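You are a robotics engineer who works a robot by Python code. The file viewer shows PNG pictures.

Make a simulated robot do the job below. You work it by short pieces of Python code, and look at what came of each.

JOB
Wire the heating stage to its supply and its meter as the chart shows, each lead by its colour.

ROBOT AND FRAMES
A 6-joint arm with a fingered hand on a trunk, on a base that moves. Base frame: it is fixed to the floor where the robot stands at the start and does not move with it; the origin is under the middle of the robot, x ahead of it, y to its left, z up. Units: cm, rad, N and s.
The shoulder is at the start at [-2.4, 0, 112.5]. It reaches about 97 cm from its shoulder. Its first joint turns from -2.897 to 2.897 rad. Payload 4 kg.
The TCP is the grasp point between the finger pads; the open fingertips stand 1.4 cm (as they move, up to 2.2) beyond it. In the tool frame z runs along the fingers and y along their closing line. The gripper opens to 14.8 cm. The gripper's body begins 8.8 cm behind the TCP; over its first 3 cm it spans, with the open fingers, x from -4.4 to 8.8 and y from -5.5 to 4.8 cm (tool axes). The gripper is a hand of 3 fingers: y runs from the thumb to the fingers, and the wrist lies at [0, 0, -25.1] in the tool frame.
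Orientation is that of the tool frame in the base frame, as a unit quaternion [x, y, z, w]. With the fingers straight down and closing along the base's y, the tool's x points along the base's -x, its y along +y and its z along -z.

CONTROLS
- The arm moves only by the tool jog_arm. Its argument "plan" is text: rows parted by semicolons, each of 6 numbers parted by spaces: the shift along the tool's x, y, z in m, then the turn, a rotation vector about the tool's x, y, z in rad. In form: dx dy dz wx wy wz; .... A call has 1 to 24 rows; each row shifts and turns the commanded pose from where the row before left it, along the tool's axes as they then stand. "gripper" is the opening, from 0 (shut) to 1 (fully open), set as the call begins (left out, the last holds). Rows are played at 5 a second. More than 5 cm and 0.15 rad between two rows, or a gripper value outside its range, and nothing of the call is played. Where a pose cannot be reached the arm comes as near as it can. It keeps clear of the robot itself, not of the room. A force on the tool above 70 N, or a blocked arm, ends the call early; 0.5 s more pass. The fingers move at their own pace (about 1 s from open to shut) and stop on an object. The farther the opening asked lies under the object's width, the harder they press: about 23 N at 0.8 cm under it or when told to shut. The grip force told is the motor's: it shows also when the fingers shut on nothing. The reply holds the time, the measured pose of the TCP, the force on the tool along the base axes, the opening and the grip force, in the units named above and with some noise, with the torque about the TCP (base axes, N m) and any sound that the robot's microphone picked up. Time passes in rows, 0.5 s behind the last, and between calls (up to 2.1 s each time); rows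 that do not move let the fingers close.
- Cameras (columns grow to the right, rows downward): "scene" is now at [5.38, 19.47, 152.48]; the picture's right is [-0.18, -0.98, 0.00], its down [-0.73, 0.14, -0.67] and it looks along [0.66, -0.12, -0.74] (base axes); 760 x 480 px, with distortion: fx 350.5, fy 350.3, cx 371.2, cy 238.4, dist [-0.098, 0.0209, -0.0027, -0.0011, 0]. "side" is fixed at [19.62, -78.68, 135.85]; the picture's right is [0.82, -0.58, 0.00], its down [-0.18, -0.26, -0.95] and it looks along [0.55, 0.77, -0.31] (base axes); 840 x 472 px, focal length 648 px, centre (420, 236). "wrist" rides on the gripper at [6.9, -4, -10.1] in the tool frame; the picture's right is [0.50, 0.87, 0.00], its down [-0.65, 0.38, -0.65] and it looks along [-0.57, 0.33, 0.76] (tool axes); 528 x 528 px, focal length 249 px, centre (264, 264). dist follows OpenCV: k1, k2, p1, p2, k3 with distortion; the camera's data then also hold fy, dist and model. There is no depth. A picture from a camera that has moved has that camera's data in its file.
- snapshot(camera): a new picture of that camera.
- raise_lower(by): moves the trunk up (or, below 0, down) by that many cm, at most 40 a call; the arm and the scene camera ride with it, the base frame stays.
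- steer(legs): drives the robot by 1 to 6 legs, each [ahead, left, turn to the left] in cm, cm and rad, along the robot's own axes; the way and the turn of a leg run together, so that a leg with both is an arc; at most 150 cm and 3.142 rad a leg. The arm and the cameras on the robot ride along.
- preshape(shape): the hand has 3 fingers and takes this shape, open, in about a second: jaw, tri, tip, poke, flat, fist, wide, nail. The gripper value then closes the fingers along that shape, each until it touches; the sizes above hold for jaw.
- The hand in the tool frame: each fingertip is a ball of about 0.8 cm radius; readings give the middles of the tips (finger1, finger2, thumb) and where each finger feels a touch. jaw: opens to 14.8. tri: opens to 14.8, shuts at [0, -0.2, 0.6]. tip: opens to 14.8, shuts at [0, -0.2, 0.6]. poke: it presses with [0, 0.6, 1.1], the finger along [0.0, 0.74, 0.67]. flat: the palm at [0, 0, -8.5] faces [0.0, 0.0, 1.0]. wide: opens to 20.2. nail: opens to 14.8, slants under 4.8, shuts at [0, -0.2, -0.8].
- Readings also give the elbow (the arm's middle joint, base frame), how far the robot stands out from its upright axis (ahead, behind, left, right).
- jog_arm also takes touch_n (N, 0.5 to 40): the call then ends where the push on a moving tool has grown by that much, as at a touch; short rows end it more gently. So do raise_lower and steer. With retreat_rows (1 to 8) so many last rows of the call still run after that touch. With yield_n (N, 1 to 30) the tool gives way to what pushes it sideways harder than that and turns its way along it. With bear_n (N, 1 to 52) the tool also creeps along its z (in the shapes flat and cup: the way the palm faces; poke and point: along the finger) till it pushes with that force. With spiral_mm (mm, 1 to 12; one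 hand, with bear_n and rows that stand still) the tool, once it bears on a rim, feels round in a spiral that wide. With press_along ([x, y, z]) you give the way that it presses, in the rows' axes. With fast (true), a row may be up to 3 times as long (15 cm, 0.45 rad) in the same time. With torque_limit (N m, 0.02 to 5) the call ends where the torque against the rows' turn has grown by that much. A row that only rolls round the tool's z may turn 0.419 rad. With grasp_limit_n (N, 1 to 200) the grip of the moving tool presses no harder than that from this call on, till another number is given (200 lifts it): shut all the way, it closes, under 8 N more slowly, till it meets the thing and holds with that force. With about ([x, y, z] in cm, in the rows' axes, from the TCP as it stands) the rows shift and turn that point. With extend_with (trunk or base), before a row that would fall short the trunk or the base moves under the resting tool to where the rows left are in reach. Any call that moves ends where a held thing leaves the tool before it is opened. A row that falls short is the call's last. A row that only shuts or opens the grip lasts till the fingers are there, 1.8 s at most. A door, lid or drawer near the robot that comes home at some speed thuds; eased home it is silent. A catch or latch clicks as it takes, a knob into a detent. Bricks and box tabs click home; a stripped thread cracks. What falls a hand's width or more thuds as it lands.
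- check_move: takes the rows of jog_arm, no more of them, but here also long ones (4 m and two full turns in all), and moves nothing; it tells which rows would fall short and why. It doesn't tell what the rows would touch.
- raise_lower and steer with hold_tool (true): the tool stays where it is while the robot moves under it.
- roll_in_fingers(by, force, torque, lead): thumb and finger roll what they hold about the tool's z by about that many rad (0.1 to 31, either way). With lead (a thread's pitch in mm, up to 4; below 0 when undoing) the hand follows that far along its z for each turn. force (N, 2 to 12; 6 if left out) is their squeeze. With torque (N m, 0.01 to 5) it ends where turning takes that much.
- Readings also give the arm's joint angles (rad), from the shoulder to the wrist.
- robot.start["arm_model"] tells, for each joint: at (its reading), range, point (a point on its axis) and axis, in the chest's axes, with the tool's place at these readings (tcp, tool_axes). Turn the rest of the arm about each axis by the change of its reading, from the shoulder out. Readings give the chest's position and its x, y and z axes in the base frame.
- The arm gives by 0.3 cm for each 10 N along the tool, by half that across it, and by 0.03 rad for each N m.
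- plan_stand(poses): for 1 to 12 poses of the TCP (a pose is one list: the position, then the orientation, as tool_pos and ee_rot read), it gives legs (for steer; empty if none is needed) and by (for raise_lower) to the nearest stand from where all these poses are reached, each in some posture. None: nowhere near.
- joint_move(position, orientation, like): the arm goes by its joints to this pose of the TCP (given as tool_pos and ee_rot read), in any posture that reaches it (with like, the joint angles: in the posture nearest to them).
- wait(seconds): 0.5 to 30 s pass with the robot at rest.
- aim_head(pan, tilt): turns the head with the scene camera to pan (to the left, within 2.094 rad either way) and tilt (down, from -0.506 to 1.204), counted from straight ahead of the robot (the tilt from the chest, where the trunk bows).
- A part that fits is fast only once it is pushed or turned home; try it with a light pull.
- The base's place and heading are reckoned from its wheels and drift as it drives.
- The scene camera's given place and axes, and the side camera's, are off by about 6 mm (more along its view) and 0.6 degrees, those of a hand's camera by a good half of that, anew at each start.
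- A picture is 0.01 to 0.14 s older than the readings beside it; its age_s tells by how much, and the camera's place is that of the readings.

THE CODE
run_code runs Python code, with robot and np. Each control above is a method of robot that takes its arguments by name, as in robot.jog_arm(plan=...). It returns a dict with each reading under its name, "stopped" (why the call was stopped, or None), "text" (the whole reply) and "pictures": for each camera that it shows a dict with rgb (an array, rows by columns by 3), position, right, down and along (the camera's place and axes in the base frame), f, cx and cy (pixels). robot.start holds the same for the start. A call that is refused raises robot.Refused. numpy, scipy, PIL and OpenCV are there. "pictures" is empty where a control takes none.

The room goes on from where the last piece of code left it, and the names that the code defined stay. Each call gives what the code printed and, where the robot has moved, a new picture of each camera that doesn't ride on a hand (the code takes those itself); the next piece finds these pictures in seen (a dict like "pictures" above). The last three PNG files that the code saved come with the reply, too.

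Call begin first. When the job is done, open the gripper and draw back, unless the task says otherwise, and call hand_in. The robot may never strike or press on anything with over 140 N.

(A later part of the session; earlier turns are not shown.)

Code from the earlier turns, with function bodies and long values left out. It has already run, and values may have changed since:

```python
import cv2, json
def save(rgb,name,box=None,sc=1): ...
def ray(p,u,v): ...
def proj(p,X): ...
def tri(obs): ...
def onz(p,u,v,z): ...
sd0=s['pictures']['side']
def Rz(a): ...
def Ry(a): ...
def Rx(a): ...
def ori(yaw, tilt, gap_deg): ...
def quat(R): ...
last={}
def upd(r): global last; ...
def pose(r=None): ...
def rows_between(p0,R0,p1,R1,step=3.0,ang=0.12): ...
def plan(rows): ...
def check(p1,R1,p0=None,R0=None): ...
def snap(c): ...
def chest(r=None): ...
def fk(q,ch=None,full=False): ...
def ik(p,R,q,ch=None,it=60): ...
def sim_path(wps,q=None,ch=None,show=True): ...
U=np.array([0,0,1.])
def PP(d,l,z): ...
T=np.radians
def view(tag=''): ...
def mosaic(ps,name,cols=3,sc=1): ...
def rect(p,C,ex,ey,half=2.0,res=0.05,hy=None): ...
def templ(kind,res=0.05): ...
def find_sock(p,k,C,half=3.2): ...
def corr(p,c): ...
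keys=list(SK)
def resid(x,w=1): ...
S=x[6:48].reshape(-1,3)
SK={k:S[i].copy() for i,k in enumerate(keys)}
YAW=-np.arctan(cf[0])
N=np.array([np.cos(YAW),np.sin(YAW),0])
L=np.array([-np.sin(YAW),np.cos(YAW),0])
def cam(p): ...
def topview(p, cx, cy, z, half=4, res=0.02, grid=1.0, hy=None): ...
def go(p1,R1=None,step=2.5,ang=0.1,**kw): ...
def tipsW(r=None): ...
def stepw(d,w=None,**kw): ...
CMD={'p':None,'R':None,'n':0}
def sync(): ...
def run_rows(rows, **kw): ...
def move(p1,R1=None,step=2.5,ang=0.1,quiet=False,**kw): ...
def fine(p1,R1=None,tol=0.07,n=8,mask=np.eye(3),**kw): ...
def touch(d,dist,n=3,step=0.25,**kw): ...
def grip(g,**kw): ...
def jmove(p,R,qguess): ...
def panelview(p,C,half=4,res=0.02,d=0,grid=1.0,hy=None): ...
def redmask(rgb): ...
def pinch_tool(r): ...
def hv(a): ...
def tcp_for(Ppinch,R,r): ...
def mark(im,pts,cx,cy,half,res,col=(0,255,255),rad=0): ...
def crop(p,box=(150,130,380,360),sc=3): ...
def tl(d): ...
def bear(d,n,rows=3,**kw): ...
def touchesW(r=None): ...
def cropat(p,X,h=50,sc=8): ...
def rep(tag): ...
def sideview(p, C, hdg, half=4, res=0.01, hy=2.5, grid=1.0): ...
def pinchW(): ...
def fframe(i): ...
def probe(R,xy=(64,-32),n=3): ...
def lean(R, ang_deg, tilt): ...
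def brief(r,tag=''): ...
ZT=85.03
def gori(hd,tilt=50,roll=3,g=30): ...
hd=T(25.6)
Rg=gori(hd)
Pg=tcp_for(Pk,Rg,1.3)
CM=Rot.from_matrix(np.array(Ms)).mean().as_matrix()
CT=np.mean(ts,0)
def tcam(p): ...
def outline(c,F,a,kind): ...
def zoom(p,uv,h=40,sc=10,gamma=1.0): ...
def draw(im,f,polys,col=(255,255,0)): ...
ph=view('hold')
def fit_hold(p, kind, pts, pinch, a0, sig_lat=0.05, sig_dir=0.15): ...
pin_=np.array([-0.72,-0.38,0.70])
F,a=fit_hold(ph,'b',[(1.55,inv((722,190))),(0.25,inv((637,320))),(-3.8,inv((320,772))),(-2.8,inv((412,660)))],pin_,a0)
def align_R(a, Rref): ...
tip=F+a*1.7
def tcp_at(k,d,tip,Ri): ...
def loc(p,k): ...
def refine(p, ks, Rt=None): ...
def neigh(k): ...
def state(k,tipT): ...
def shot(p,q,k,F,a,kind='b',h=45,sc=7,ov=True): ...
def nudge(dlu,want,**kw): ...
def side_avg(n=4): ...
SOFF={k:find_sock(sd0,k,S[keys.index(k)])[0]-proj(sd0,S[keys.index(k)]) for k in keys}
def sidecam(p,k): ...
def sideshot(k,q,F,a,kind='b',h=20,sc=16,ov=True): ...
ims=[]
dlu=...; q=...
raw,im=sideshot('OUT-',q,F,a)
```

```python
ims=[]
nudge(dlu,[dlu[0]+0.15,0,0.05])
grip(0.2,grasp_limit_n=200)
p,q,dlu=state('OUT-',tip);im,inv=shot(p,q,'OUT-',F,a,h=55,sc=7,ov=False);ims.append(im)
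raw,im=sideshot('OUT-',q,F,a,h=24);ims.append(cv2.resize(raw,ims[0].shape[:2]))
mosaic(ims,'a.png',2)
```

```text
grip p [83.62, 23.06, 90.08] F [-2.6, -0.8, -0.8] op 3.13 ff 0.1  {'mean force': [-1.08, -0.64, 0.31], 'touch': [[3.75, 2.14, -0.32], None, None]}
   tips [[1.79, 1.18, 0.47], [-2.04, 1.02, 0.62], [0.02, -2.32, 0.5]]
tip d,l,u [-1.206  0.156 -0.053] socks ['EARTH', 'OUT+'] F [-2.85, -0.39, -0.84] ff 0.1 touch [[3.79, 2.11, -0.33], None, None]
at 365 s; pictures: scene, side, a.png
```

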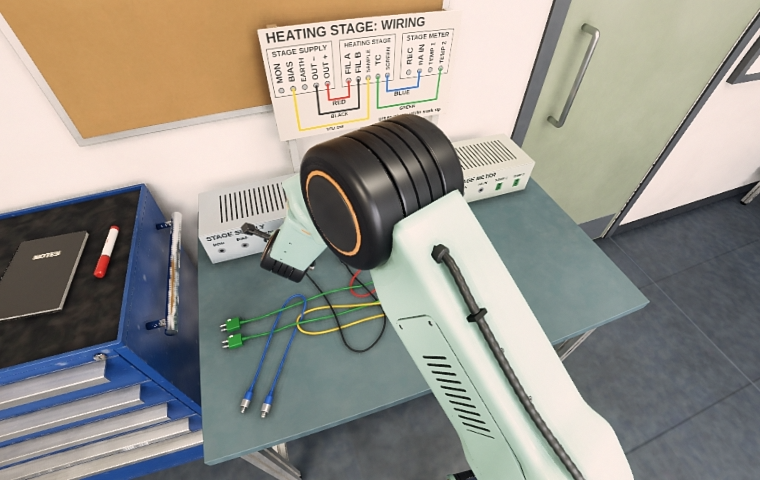

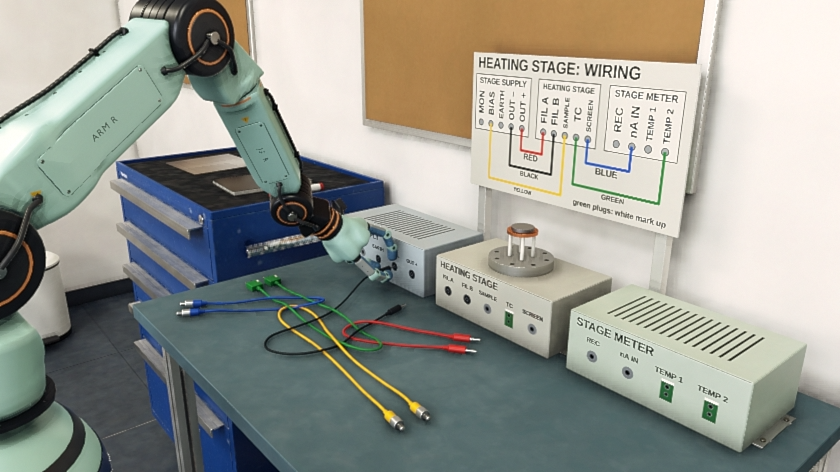

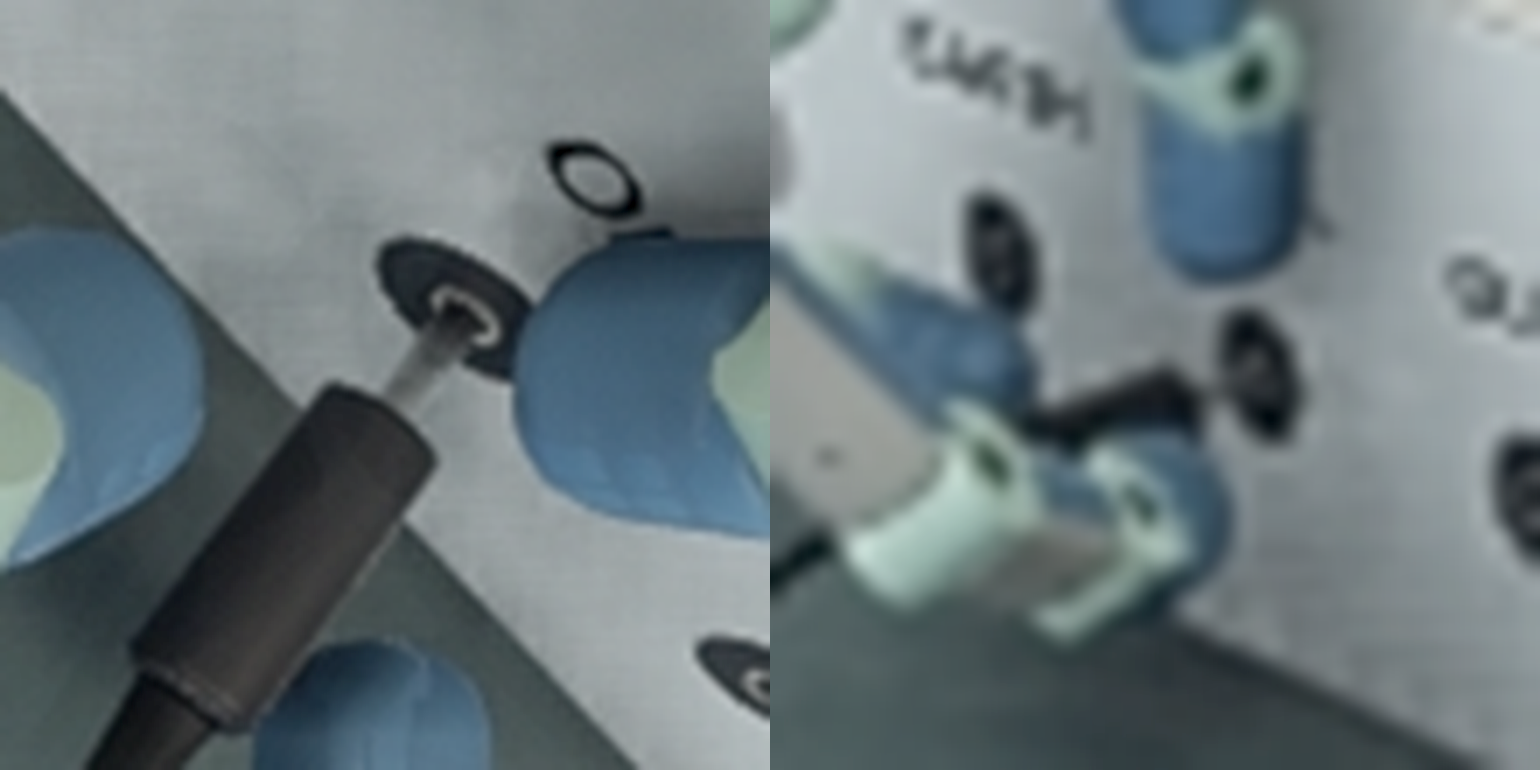

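```python
def axisview(q,k,res=0.01,lo=-0.8,hi=5.2,hy=1.6):
    # plane through the socket's axis, facing the camera; the panel is at the right
    v=SK[k]-N*2-q['position'];v=v-N*(v@N);v/=np.linalg.norm(v);e=np.cross(v,N)
    if e[2]>0:e=-e
    half=(hi-lo)/2;C=SK[k]-N*(hi+lo)/2
    im=rect(q,C,N,e,half,res,hy).copy();im=(255*(im/255.)**0.75).astype(np.uint8)
    for g in np.arange(0,hi,0.5):
        i=int(round((hi-g)/res));im[::8,min(i,im.shape[1]-1)]=(255,255,0);cv2.putText(im,'%g'%g,(i+2,12),0,0.4,(255,0,0))
    im[int(hy/res),::8]=(255,0,0)
    return im
def cage_tcp(k,d,R,du=0): return SK[k]-N*d+U*du-R@np.array([0,0,0.55])
Rc=ori(YAW,T(66),30)
ims=[axisview(q,'OUT-')]
move(CMD['p']-N*1.2,step=0.4)
Pc=cage_tcp('OUT-',3.4,Rc);print(Pc,sim_path([(Pc,Rc)]))
move(Pc,Rc,step=0.3,ang=0.05)
p=view();q,tp,Rt,used=refine(p,neigh('OUT-'));print(used,tp-Pc);brief(last)
ims.append(axisview(q,'OUT-'))
mosaic(ims,'a.png',2);save(p['rgb'],'b.png',None,2)
```

```text
err 0.07/0.003 p [82.49, 22.91, 89.99] F [-0.5, 0.3, 0.3] op 3.15 ff 0.1  
  -> [82.285 22.861 89.311] q [-0.455  0.83   1.879  0.481 -0.89   0.833] min|j6| 0.53 margin 0.69 jump 0.11 e 0.0000
[82.285 22.861 89.311] (True, array([-0.455,  0.83 ,  0.   ,  1.879,  0.481, -0.89 ,  0.833]))
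err 0.11/0.009 p [82.29, 22.95, 89.25] F [0.4, 0.3, 0.2] op 3.11 ff 0.0  
['EARTH', 'OUT+'] [ 0.007  0.067 -0.022]
 p [82.28, 22.94, 89.23] F [-0.4, -0.1, -0.4] op 3.11 ff 0.1  {'mean force': [0.15, 0.05, -0.13]}
at 368 s; pictures: scene, side, a.png, b.png
```

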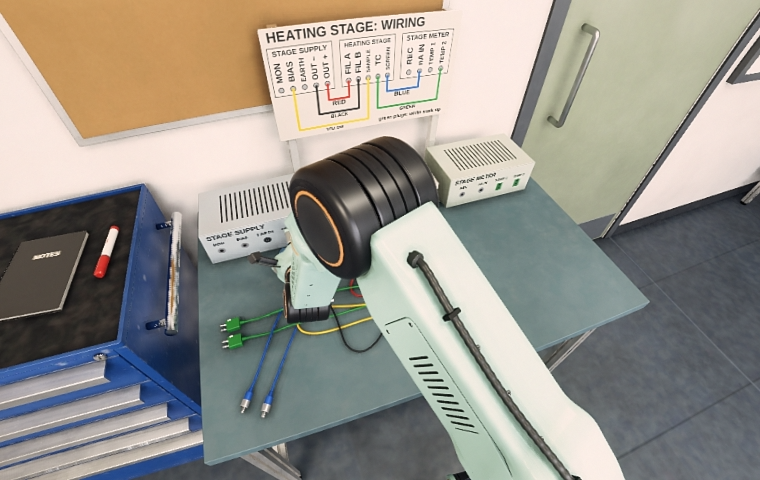

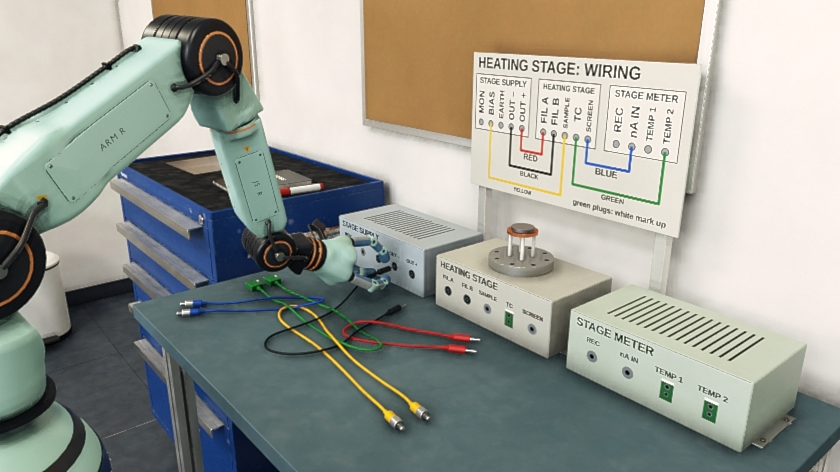

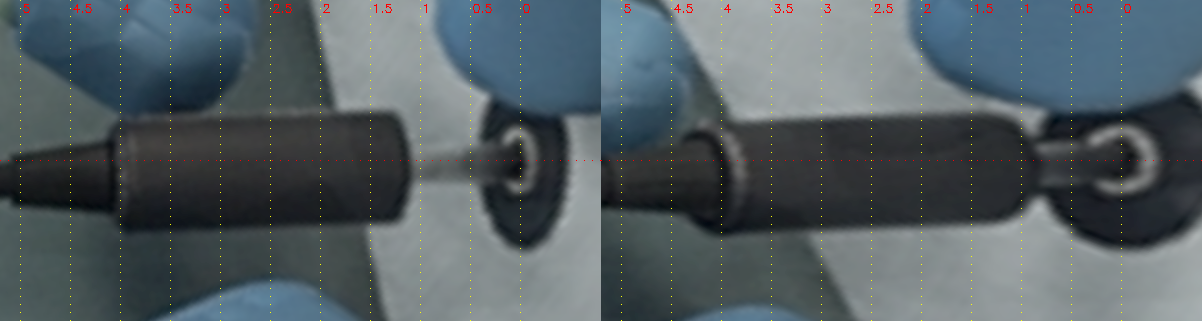

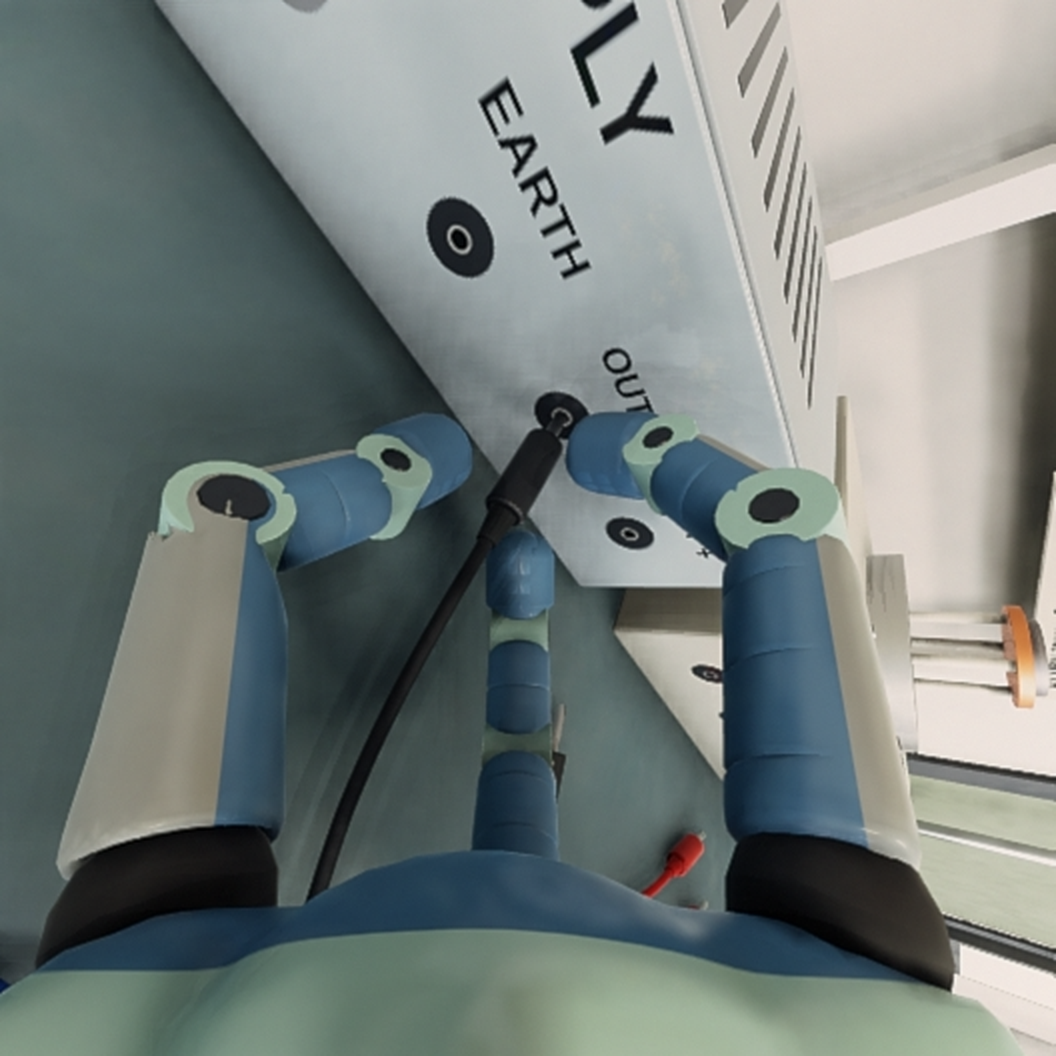

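```python
move(Pc+N*0.2-U*0.05,Rc,step=0.3)
grip(0.0,grasp_limit_n=14);rep('cage')
ims=[]
def look(k):
    p=view();q,tp,Rt,used=refine(p,neigh(k));e=tp-SK[k]
    print('TCP d,l,u',np.array([-e@N,e@L,e[2]]),'F',np.array([last['mean force']@N,last['mean force']@L,last['mean force'][2]]),'ff',last['finger_force'],'tips',last['fingertips'],last.get('touch'))
    return p,q
p,q=look('OUT-');ims.append(axisview(q,'OUT-'))
for i in range(3):
    r=run_rows(rows_between(CMD['p'],CMD['R'],CMD['p']+N*0.45,CMD['R'],0.15),touch_n=12);brief(r)
    p,q=look('OUT-');ims.append(axisview(q,'OUT-'))
    if r['stopped']:break
mosaic(ims,'a.png',2)
```

```text
err 0.18/0.009 p [82.5, 22.86, 89.08] F [0.1, 0.5, -0.1] op 3.11 ff 0.0  
grip p [82.45, 22.78, 89.21] F [1.9, -0.4, 0.7] op 1.02 ff 9.8  {'mean force': [0.01, -0.2, 0.42], 'touch': [[0.63, 0.4, 0.93], [-0.57, 0.36, 0.48], [-0.19, -0.69, 0.35]]}
   tips [[1.06, 0.61, 0.49], [-1.01, 0.59, 0.54], [-0.04, -1.19, 0.43]]
cage z 89.20 op 1.02 ff 10.1 F [0.66, 0.23, 1.57] 
    tips [[1.06, 0.61, 0.49], [-1.01, 0.59, 0.54], [-0.04, -1.19, 0.43]] 
    touch [[0.58, 0.36, 0.94], [-0.52, 0.23, 0.51], [-0.09, -0.66, 0.45]] 
    W [[83.57, 22.85, 89.44], [82.8, 22.35, 88.69], [82.64, 23.32, 88.64]] tipz [90.116 88.453 88.446]
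TCP d,l,u [ 3.65  -0.008  0.186] F [ 0.807 -0.472  1.33 ] ff 13.3 tips [[1.06, 0.61, 0.49], [-1.0, 0.52, 0.58], [-0.04, -1.19, 0.43]] [[0.65, 0.39, 0.91], [-0.53, 0.37, 0.48], [-0.18, -0.67, 0.4]]
 p [82.89, 22.84, 89.23] F [-4.3, -0.7, 2.0] op 1.08 ff 14.0  {'touch': [[0.58, 0.37, 1.02], [-0.61, 0.22, 0.42], [-0.11, -0.67, 0.37]]}
TCP d,l,u [3.327 0.05  0.18 ] F [-4.487 -0.597  2.94 ] ff 13.7 tips [[0.83, 0.57, 0.5], [-1.0, 0.52, 0.58], [-0.04, -1.19, 0.43]] [[0.63, 0.38, 1.02], [-0.58, 0.31, 0.42], [-0.14, -0.68, 0.38]]
 p [83.22, 22.97, 89.31] F [-3.6, -1.1, 2.6] op 1.08 ff 13.8  {'touch': [[0.6, 0.38, 0.98], [-0.64, 0.31, 0.42], [-0.12, -0.71, 0.38]]}
TCP d,l,u [2.9   0.014 0.21 ] F [-3.508 -0.109  3.48 ] ff 14.1 tips [[0.83, 0.57, 0.5], [-1.0, 0.52, 0.58], [-0.04, -1.19, 0.43]] [[0.61, 0.44, 1.04], [-0.57, 0.26, 0.47], [-0.09, -0.78, 0.33]]
 p [83.47, 22.95, 89.33] F [-8.9, -1.8, 4.1] op 1.09 ff 14.0  {'touch': [[0.58, 0.39, 0.99], [-0.54, 0.18, 0.35], [-0.13, -0.64, 0.32]]}
TCP d,l,u [2.714 0.05  0.298] F [-9.8  -0.57  4.18] ff 14.4 tips [[0.83, 0.57, 0.5], [-1.0, 0.52, 0.58], [-0.04, -1.19, 0.43]] [[0.63, 0.37, 1.0], [-0.62, 0.23, 0.44], [-0.11, -0.62, 0.37]]
at 376 s; pictures: scene, side, a.png
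```

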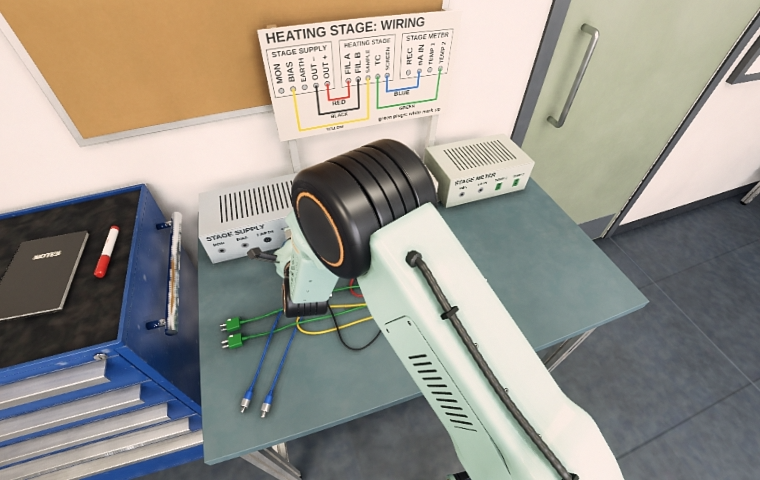

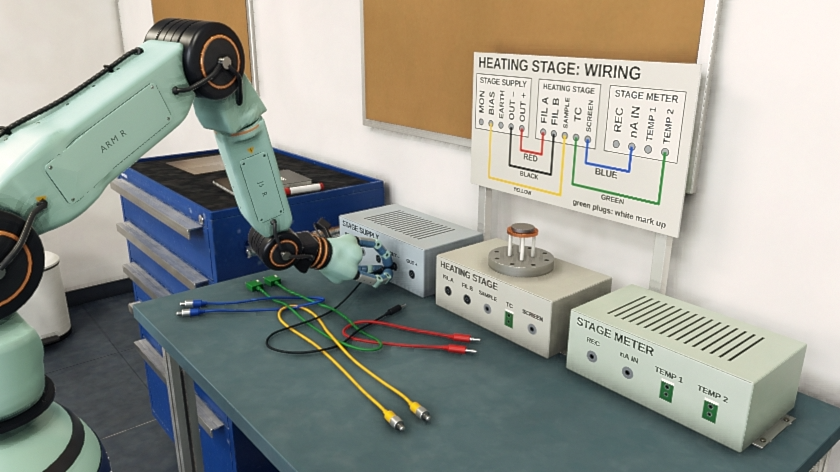

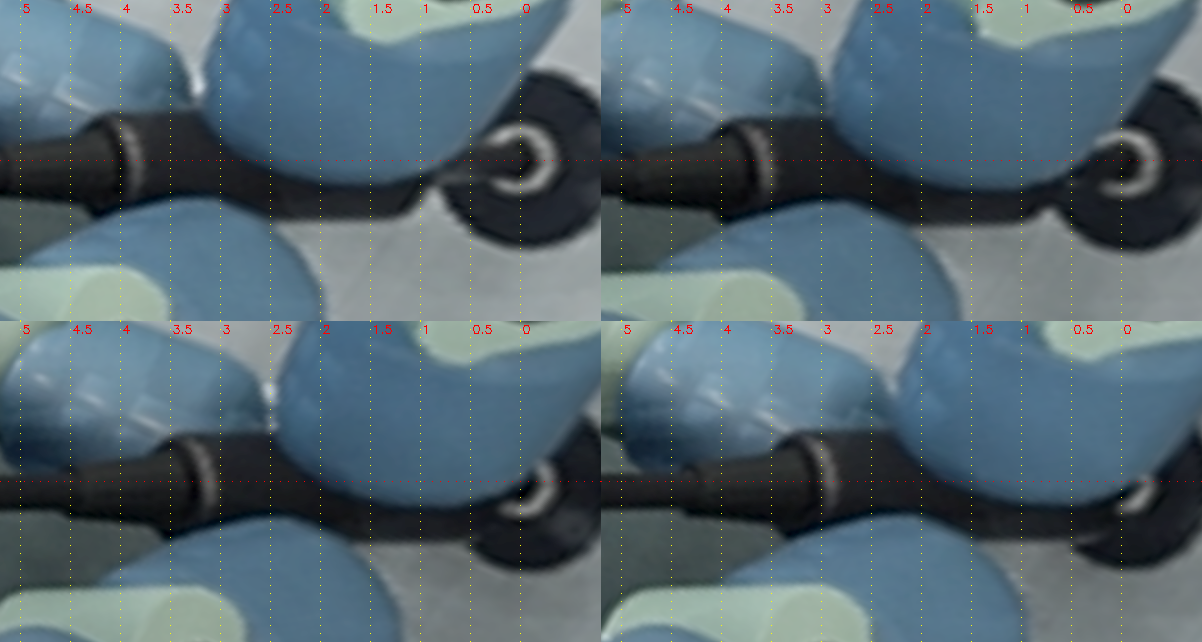

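```python
ims=[]
for i in range(2):
    r=run_rows(rows_between(CMD['p'],CMD['R'],CMD['p']+N*0.3,CMD['R'],0.15),touch_n=10);brief(r)
    p,q=look('OUT-');ims.append(axisview(q,'OUT-'))
    if r['stopped'] or last['mean force']@N<-17:break
mosaic(ims,'a.png',2)
```

```text
p [83.56, 22.93, 89.35] F [-11.2, -0.5, 5.0] op 1.11 ff 14.0  {'touch': [[0.56, 0.46, 0.99], [-0.63, 0.31, 0.37], [-0.13, -0.79, 0.46]]}
TCP d,l,u [2.593 0.041 0.292] F [-11.273  -0.42    3.96 ] ff 14.4 tips [[0.83, 0.57, 0.5], [-0.97, 0.49, 0.55], [-0.04, -1.19, 0.43]] [[0.54, 0.45, 0.95], [-0.61, 0.2, 0.47], [-0.07, -0.73, 0.35]]
 p [83.97, 23.07, 89.31] F [-12.1, -0.6, 4.7] op 1.12 ff 14.4  {'touch': [[0.6, 0.32, 1.03], [-0.59, 0.16, 0.32], [-0.11, -0.72, 0.46]], 'heard': 'snap'}
TCP d,l,u [2.166 0.011 0.287] F [-11.908  -0.062   5.27 ] ff 13.5 tips [[0.83, 0.57, 0.5], [-0.97, 0.49, 0.55], [-0.04, -1.19, 0.43]] [[0.65, 0.31, 1.02], [-0.57, 0.17, 0.48], [-0.11, -0.65, 0.38]]
at 378 s; pictures: scene, side, a.png
```

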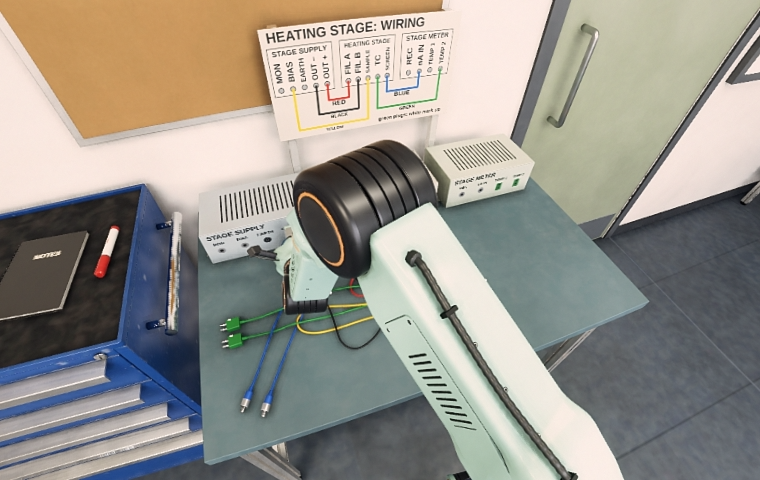

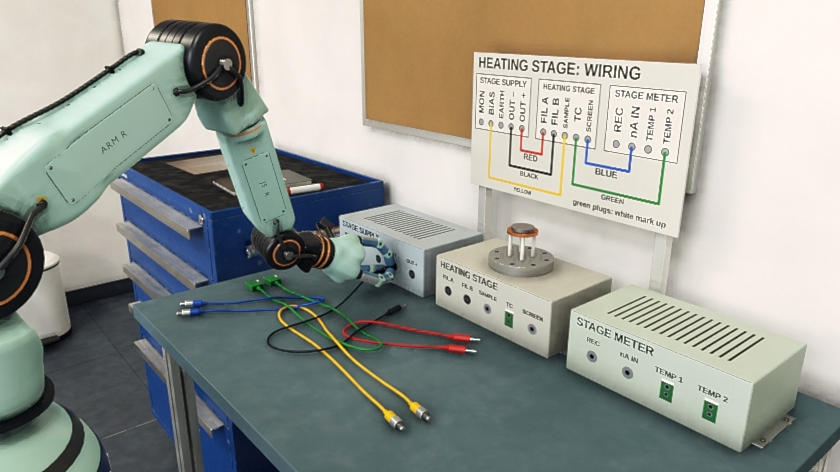

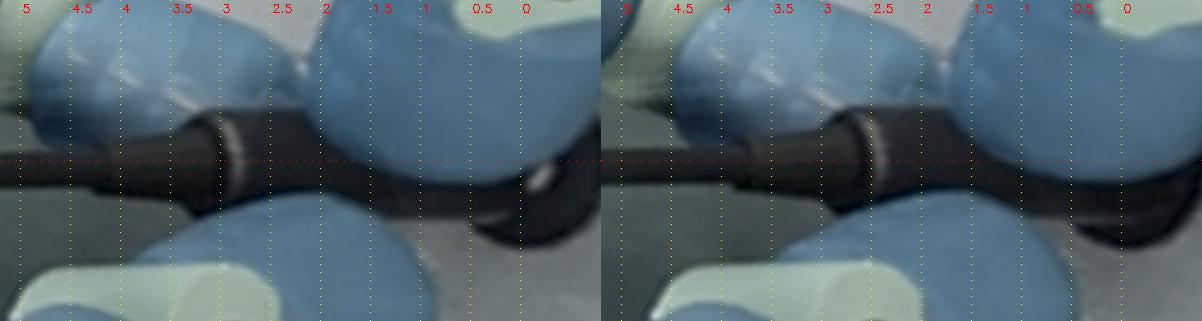

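```python
def release(k,g=0.16):
    f_=last['force']
    move(CMD['p']-N*0.2,step=0.1,quiet=True)
    grip(g,grasp_limit_n=200);sync()
    move(CMD['p']-N*2.5+U*0.0,step=0.5,quiet=True)
    move(CMD['p']-N*0.5+U*1.2,step=0.5,gripper=0.25,quiet=True)
    move(CMD['p']+U*2.5,ori(YAW,T(50),30),step=0.6,ang=0.07,gripper=0.35)
    p,q=look(k);return p,q
p,q=release('OUT-')
save(axisview(q,'OUT-'),'a.png',None,1.5);save(p['rgb'],'b.png',None,2)
```

```text
grip p [84.03, 22.97, 89.26] F [0.7, 0.8, -0.5] op 2.46 ff 0.0  {'mean force': [-0.49, 0.01, 0.5]}
   tips [[1.72, 1.04, 0.54], [-1.65, 0.96, 0.44], [0.01, -2.02, 0.58]]
err 0.11/0.009 p [81.23, 22.74, 92.94] F [0.4, 0.2, -0.9] op 5.12 ff 0.0  
TCP d,l,u [4.911 0.091 3.858] F [ 0.224  0.174 -0.41 ] ff 0.2 tips [[2.86, 1.7, 0.66], [-2.89, 1.7, 0.62], [-0.02, -3.42, 0.67]] None
at 385 s; pictures: scene, side, a.png, b.png
```

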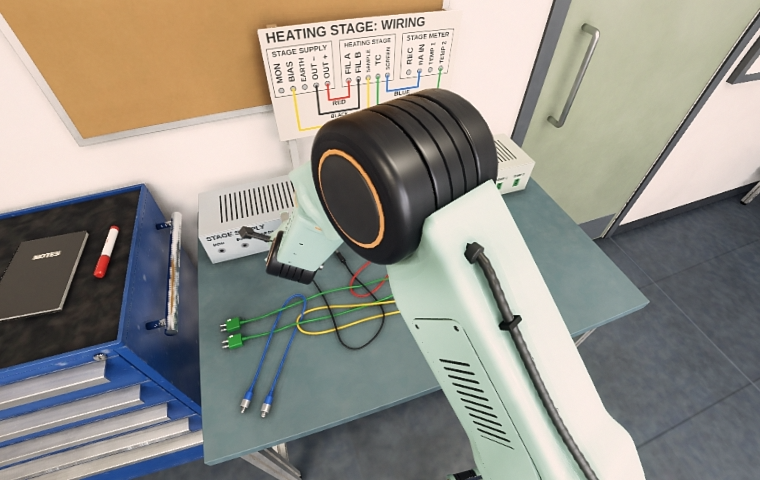

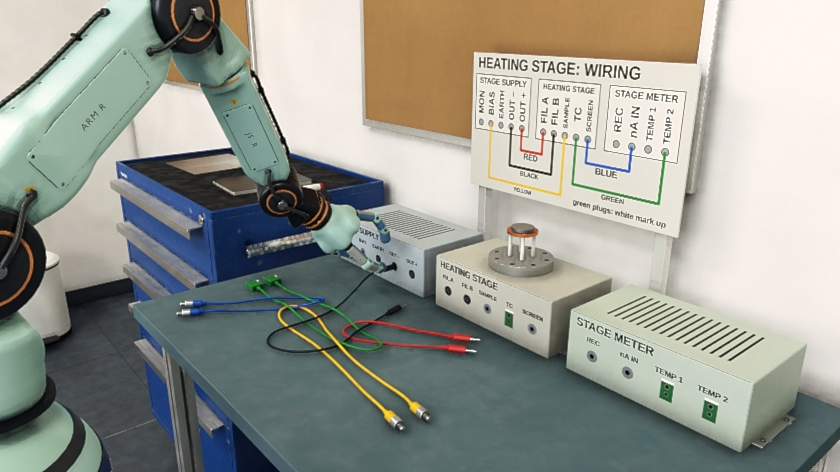

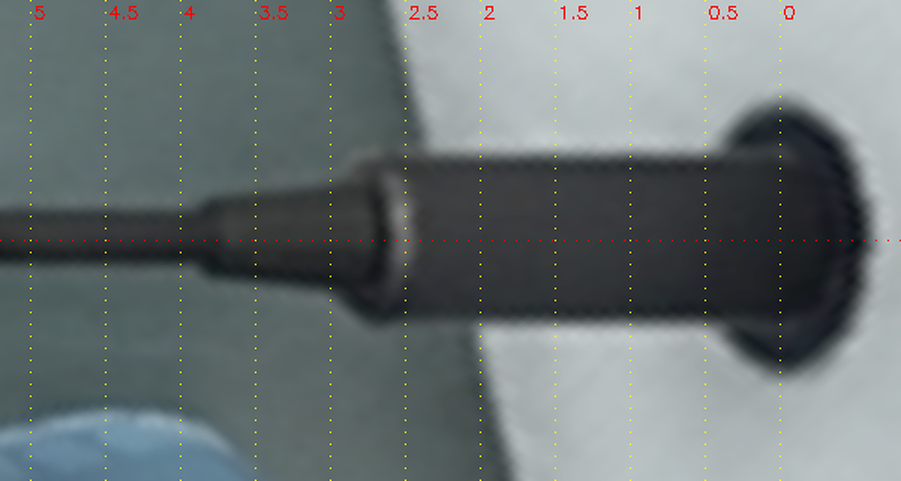

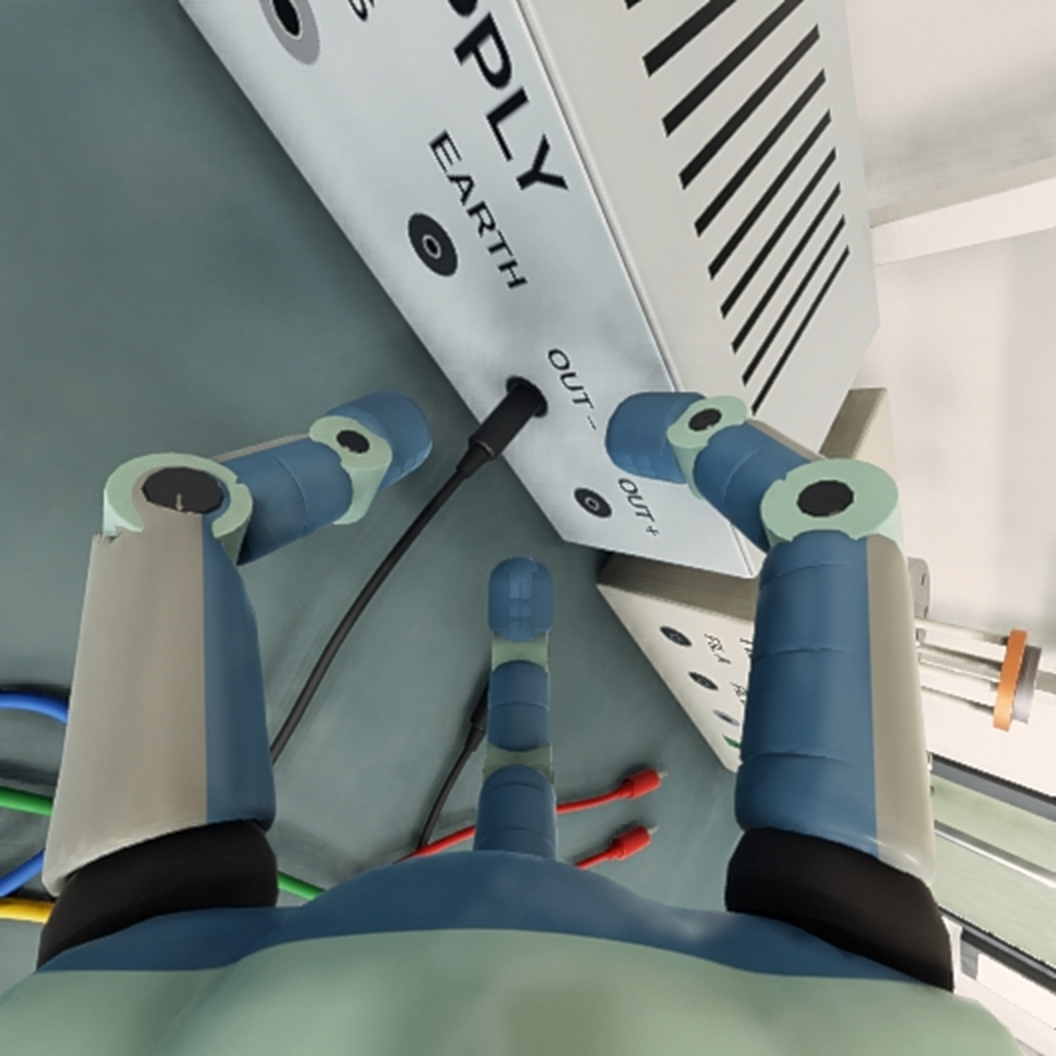

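```python
def hover(xy,hdg,via=None,z=91.0,g=0.4,back=2.5,rad=0.55,tilt=50,name='a.png'):
    Rg=gori(T(hdg),tilt);P=np.array([xy[0],xy[1],z])-hv(T(hdg))*back
    wps=(via or [])+[(P+U*4,Rg),(P,Rg)]
    ok,_=sim_path(wps)
    if not ok: print('NOT OK');return
    for Pw,Rw in wps:
        r=move(Pw,Rw,gripper=g,quiet=True)
        if r['stopped']:return
    brief(last)
    p=view('hov');c=dict(cam(p));tp,tR=p['tool'];c['position']=(c['position']+tp+tR@CT+CMD['p']+CMD['R']@CT)/3
    save(topview(c,xy[0],xy[1],ZT+rad,5,0.0125),name);return c
c=hover((81.7,-3.3),-49,via=[([78,20,98],ori(YAW,T(50),30))])
```

```text
-> [78. 20. 98.] q [-0.427  0.465  2.007  0.803 -0.426  0.479] min|j6| 0.43 margin 0.56 jump 0.04 e 0.0000
  -> [80.06  -1.413 95.   ] q [-0.249  0.614  1.801  1.625 -0.761  0.298] min|j6| 0.45 margin 0.56 jump 0.06 e 0.0000
  -> [80.06  -1.413 91.   ] q [-0.246  0.697  1.791  1.547 -0.759  0.403] min|j6| 0.76 margin 0.77 jump 0.04 e 0.0000
 p [80.05, -1.29, 90.95] F [-0.6, -0.6, 0.0] op 5.89 ff 0.0
at 390 s; pictures: scene, side, a.png
```

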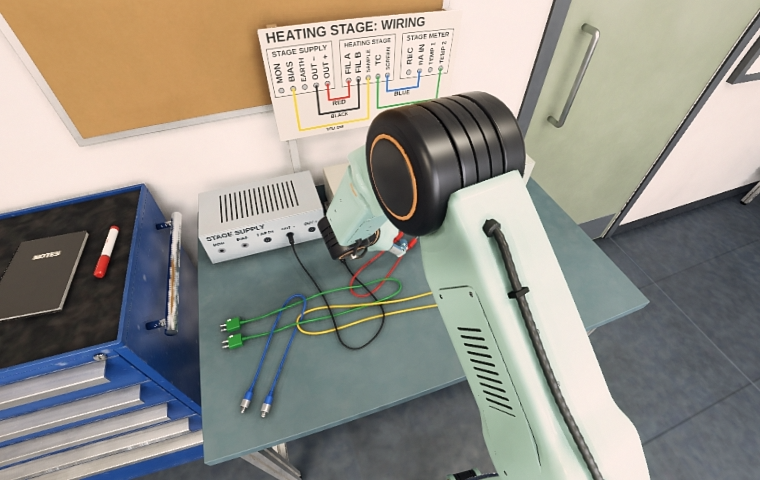

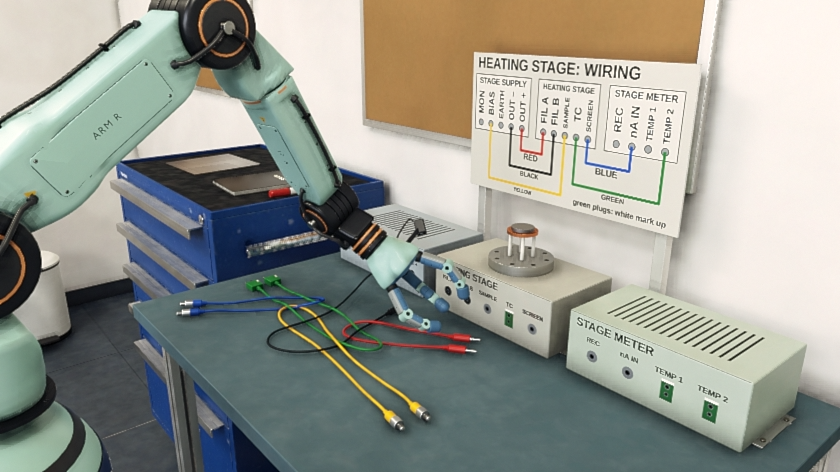

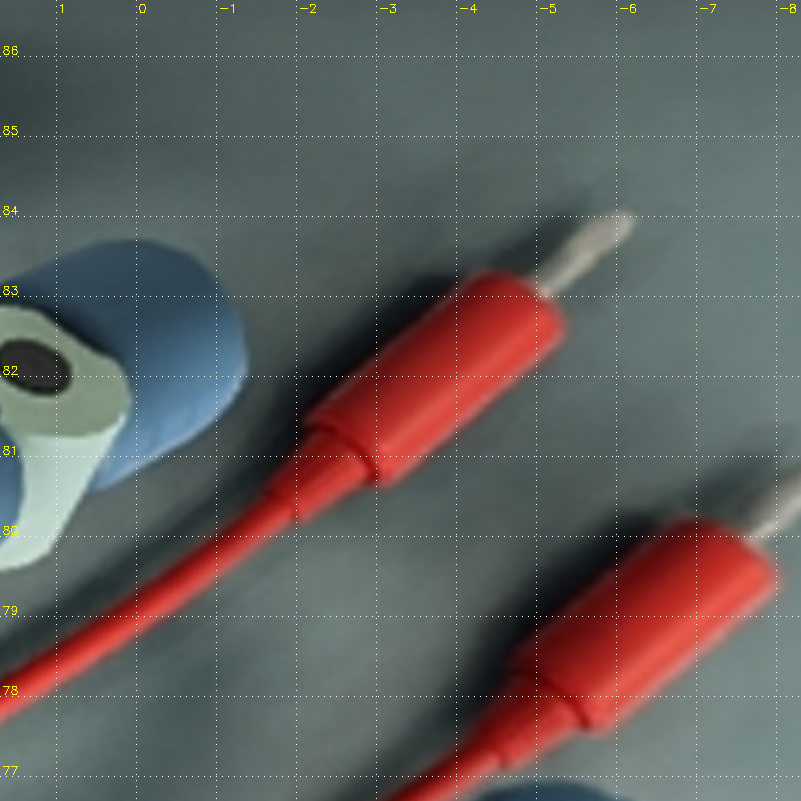

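```python
def pick(front,hdg,kind='b',back=2.0,lim=5,lift=(0.9,1.5),g0=None,g1=None,g2=None,tilt=50):
    global hd,Rg,Pg
    hd=T(hdg);Rg=gori(hd,tilt,2)
    r_={'b':1.3,'c':1.55}[kind]
    g0=g0 or {'b':0.17,'c':0.21}[kind];g1=g1 or {'b':0.125,'c':0.16}[kind];g2=g2 or {'b':0.05,'c':0.08}[kind]
    Pk=np.array([front[0],front[1],85.9])-hv(hd)*back;Pg=tcp_for(Pk,Rg,r_)
    ims=[]
    move(Pg+U*3,Rg,gripper=g0,quiet=True,grasp_limit_n=200)
    move(Pg+U*0.85,Rg,step=0.8,touch_n=4)
    run_rows([[0]*6]*12,bear_n=3,press_along=tl(-U));rep('down')
    run_rows([[0]*6]*3,gripper=g1)
    run_rows([[0]*6]*8,bear_n=7,press_along=tl(-U));rep('down')
    ims.append(crop(snap('wrist'),(180,160,340,320),4))
    run_rows([[0]*6]*8,gripper=g2,grasp_limit_n=lim,bear_n=5,press_along=tl(-U));rep('closed')
    ims.append(crop(snap('wrist'),(180,160,340,320),4))
    for i,h in enumerate(lift):
        move(CMD['p']+U*h,step=0.3,quiet=True)
        rep('lift');ims.append(crop(snap('wrist'),(180,160,340,320),4))
    mosaic(ims,'b.png',2,0.8)
pick((82.9,-4.85),-50)
```

```text
err 0.13/0.003 p [81.7, -3.27, 87.59] F [-2.1, -0.2, -0.3] op 2.45 ff 0.1  
down z 87.02 op 2.46 ff 0.0 F [0.02, 0.13, 3.48] 
    tips [[1.65, 1.0, 0.63], [-1.69, 1.04, 0.61], [-0.02, -1.99, 0.65]] 
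    touch [None, [-2.59, 0.98, 1.09], [-0.51, -2.16, 1.47]] 
    W [None, [79.86, -4.51, 84.91], [83.02, -2.43, 84.96]] tipz [88.089 85.849 85.883]
down z 86.97 op 1.86 ff 0.1 F [0.01, 0.14, 0.14] 
    tips [[1.49, 0.89, 0.59], [-1.43, 0.8, 0.6], [0.01, -1.71, 0.63]] 
    touch None 
    W [None, None, None] tipz [87.915 85.899 85.964]
closed z 86.72 op 0.97 ff 4.7 F [0.27, 1.24, 4.85] 
    tips [[0.56, 0.34, 0.3], [-1.0, 0.79, 0.55], [-0.05, -1.14, 0.59]] 
    touch [None, [-0.78, 0.18, 0.65], [-0.34, -0.92, 0.82]] 
    W [None, [81.36, -3.7, 85.83], [82.28, -2.96, 85.64]] tipz [87.028 85.964 85.905]
lift z 87.49 op 0.97 ff 5.3 F [-0.02, -0.23, -0.43] 
    tips [[0.56, 0.34, 0.3], [-1.07, 0.62, 0.58], [-0.05, -1.14, 0.59]] 
    touch [None, [-0.97, 0.05, 0.71], [-0.42, -0.78, 0.74]] 
    W [None, [81.41, -3.62, 86.39], [82.21, -3.03, 86.45]] tipz [87.797 86.611 86.671]
lift z 89.04 op 0.97 ff 4.8 F [-0.03, 0.14, -0.23] 
    tips [[0.56, 0.34, 0.3], [-1.07, 0.62, 0.58], [-0.05, -1.14, 0.59]] 
    touch [None, [-1.05, 0.1, 0.72], [-0.47, -0.83, 0.76]] 
    W [None, [81.29, -3.7, 87.9], [82.16, -3.04, 87.94]] tipz [89.347 88.161 88.221]
at 405 s; pictures: scene, side, b.png
```

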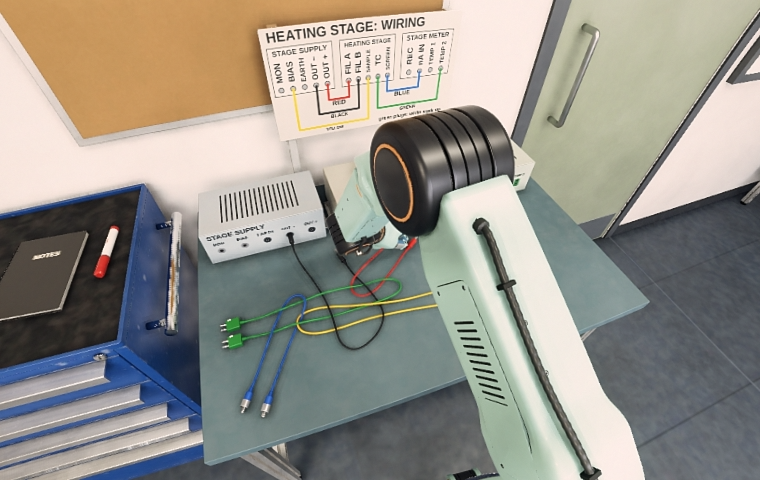

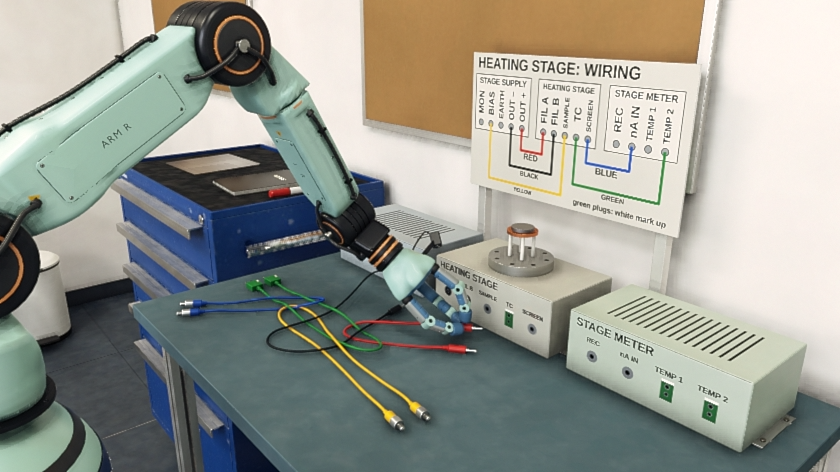

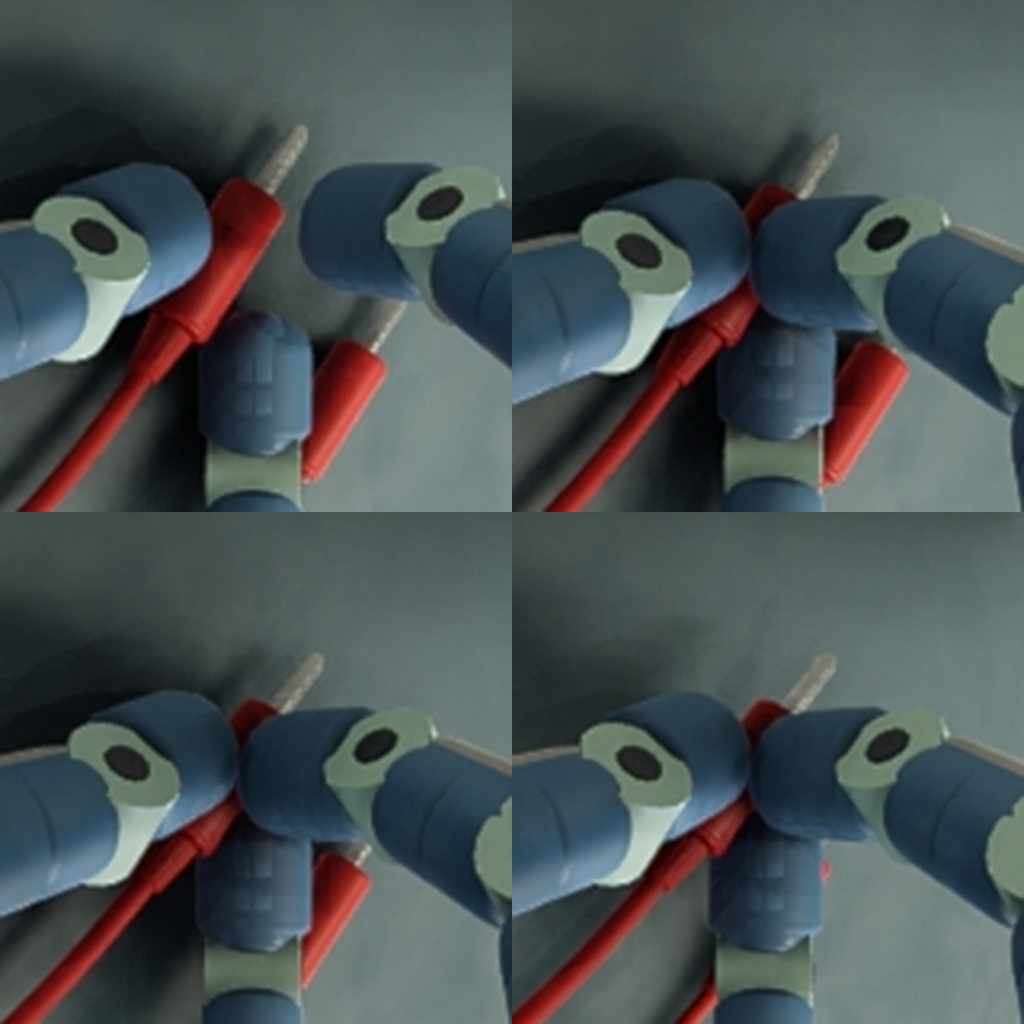

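```python
def carry(wps,step=1.0,ang=0.06,tn=None):
    ok,_=sim_path(wps)
    if not ok: print('NOT OK');return False
    for P,Rr in wps:
        r=move(P,Rr,step=step,ang=ang,**({'touch_n':tn} if tn else {}))
        if r['stopped']: return False
    return True
def front(k,d=6.5,du=1.1): return SK[k]-N*d+U*du
def holdshot(k=None):
    global ph,inv,pin_,imh,fh
    acc=[upd(robot.wait(seconds=0.5)) for _ in range(3)]
    ts=[np.mean([a_['touch'][1],a_['touch'][2]],0) for a_ in acc if a_.get('touch') and a_['touch'][1] and a_['touch'][2]]
    pin_=np.mean(ts,0) if ts else None;print('pinch',pin_,'ff',last['finger_force'],last.get('touch'))
    ph=view('hold')
    imh,fh,inv=zoom(ph,(250,240),h=60,sc=8,gamma=0.7);save(imh,'b.png')
carry([([81,1,90.2],gori(T(-35),50,2)),([80.5,8,90.2],gori(T(-12),50,2)),(front('OUT+'),gori(YAW,50,2))])
holdshot()
```

```text
-> [81.   1.  90.2] q [-0.236  0.683  1.866  1.252 -0.654  0.491] min|j6| 0.65 margin 0.70 jump 0.06 e 0.0000
  -> [80.5  8.  90.2] q [-0.251  0.639  1.985  0.698 -0.557  0.734] min|j6| 0.56 margin 0.58 jump 0.08 e 0.0000
  -> [80.102 17.174 90.166] q [-0.332  0.649  1.967  0.424 -0.505  0.83 ] min|j6| 0.51 margin 0.58 jump 0.04 e 0.0000
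err 0.12/0.002 p [80.91, 1.03, 90.12] F [0.3, -0.7, -0.5] op 0.97 ff 5.6  {'touch': [None, [-0.94, -0.04, 0.68], [-0.43, -0.92, 0.67]]}
err 0.18/0.005 p [80.37, 7.99, 90.07] F [0.2, 0.1, 0.4] op 0.96 ff 5.3  {'touch': [None, [-0.9, 0.01, 0.86], [-0.58, -0.76, 0.69]]}
err 0.14/0.002 p [80.05, 17.07, 90.08] F [0.0, 0.2, 0.5] op 1.08 ff 2.7  {'touch': [None, [-1.03, 0.0, 0.68], [-0.53, -0.85, 0.7]]}
pinch [-0.723 -0.445  0.712] ff 3.1 [None, [-0.96, -0.09, 0.76], [-0.46, -0.92, 0.69]]
at 413 s; pictures: scene, side, b.png
```

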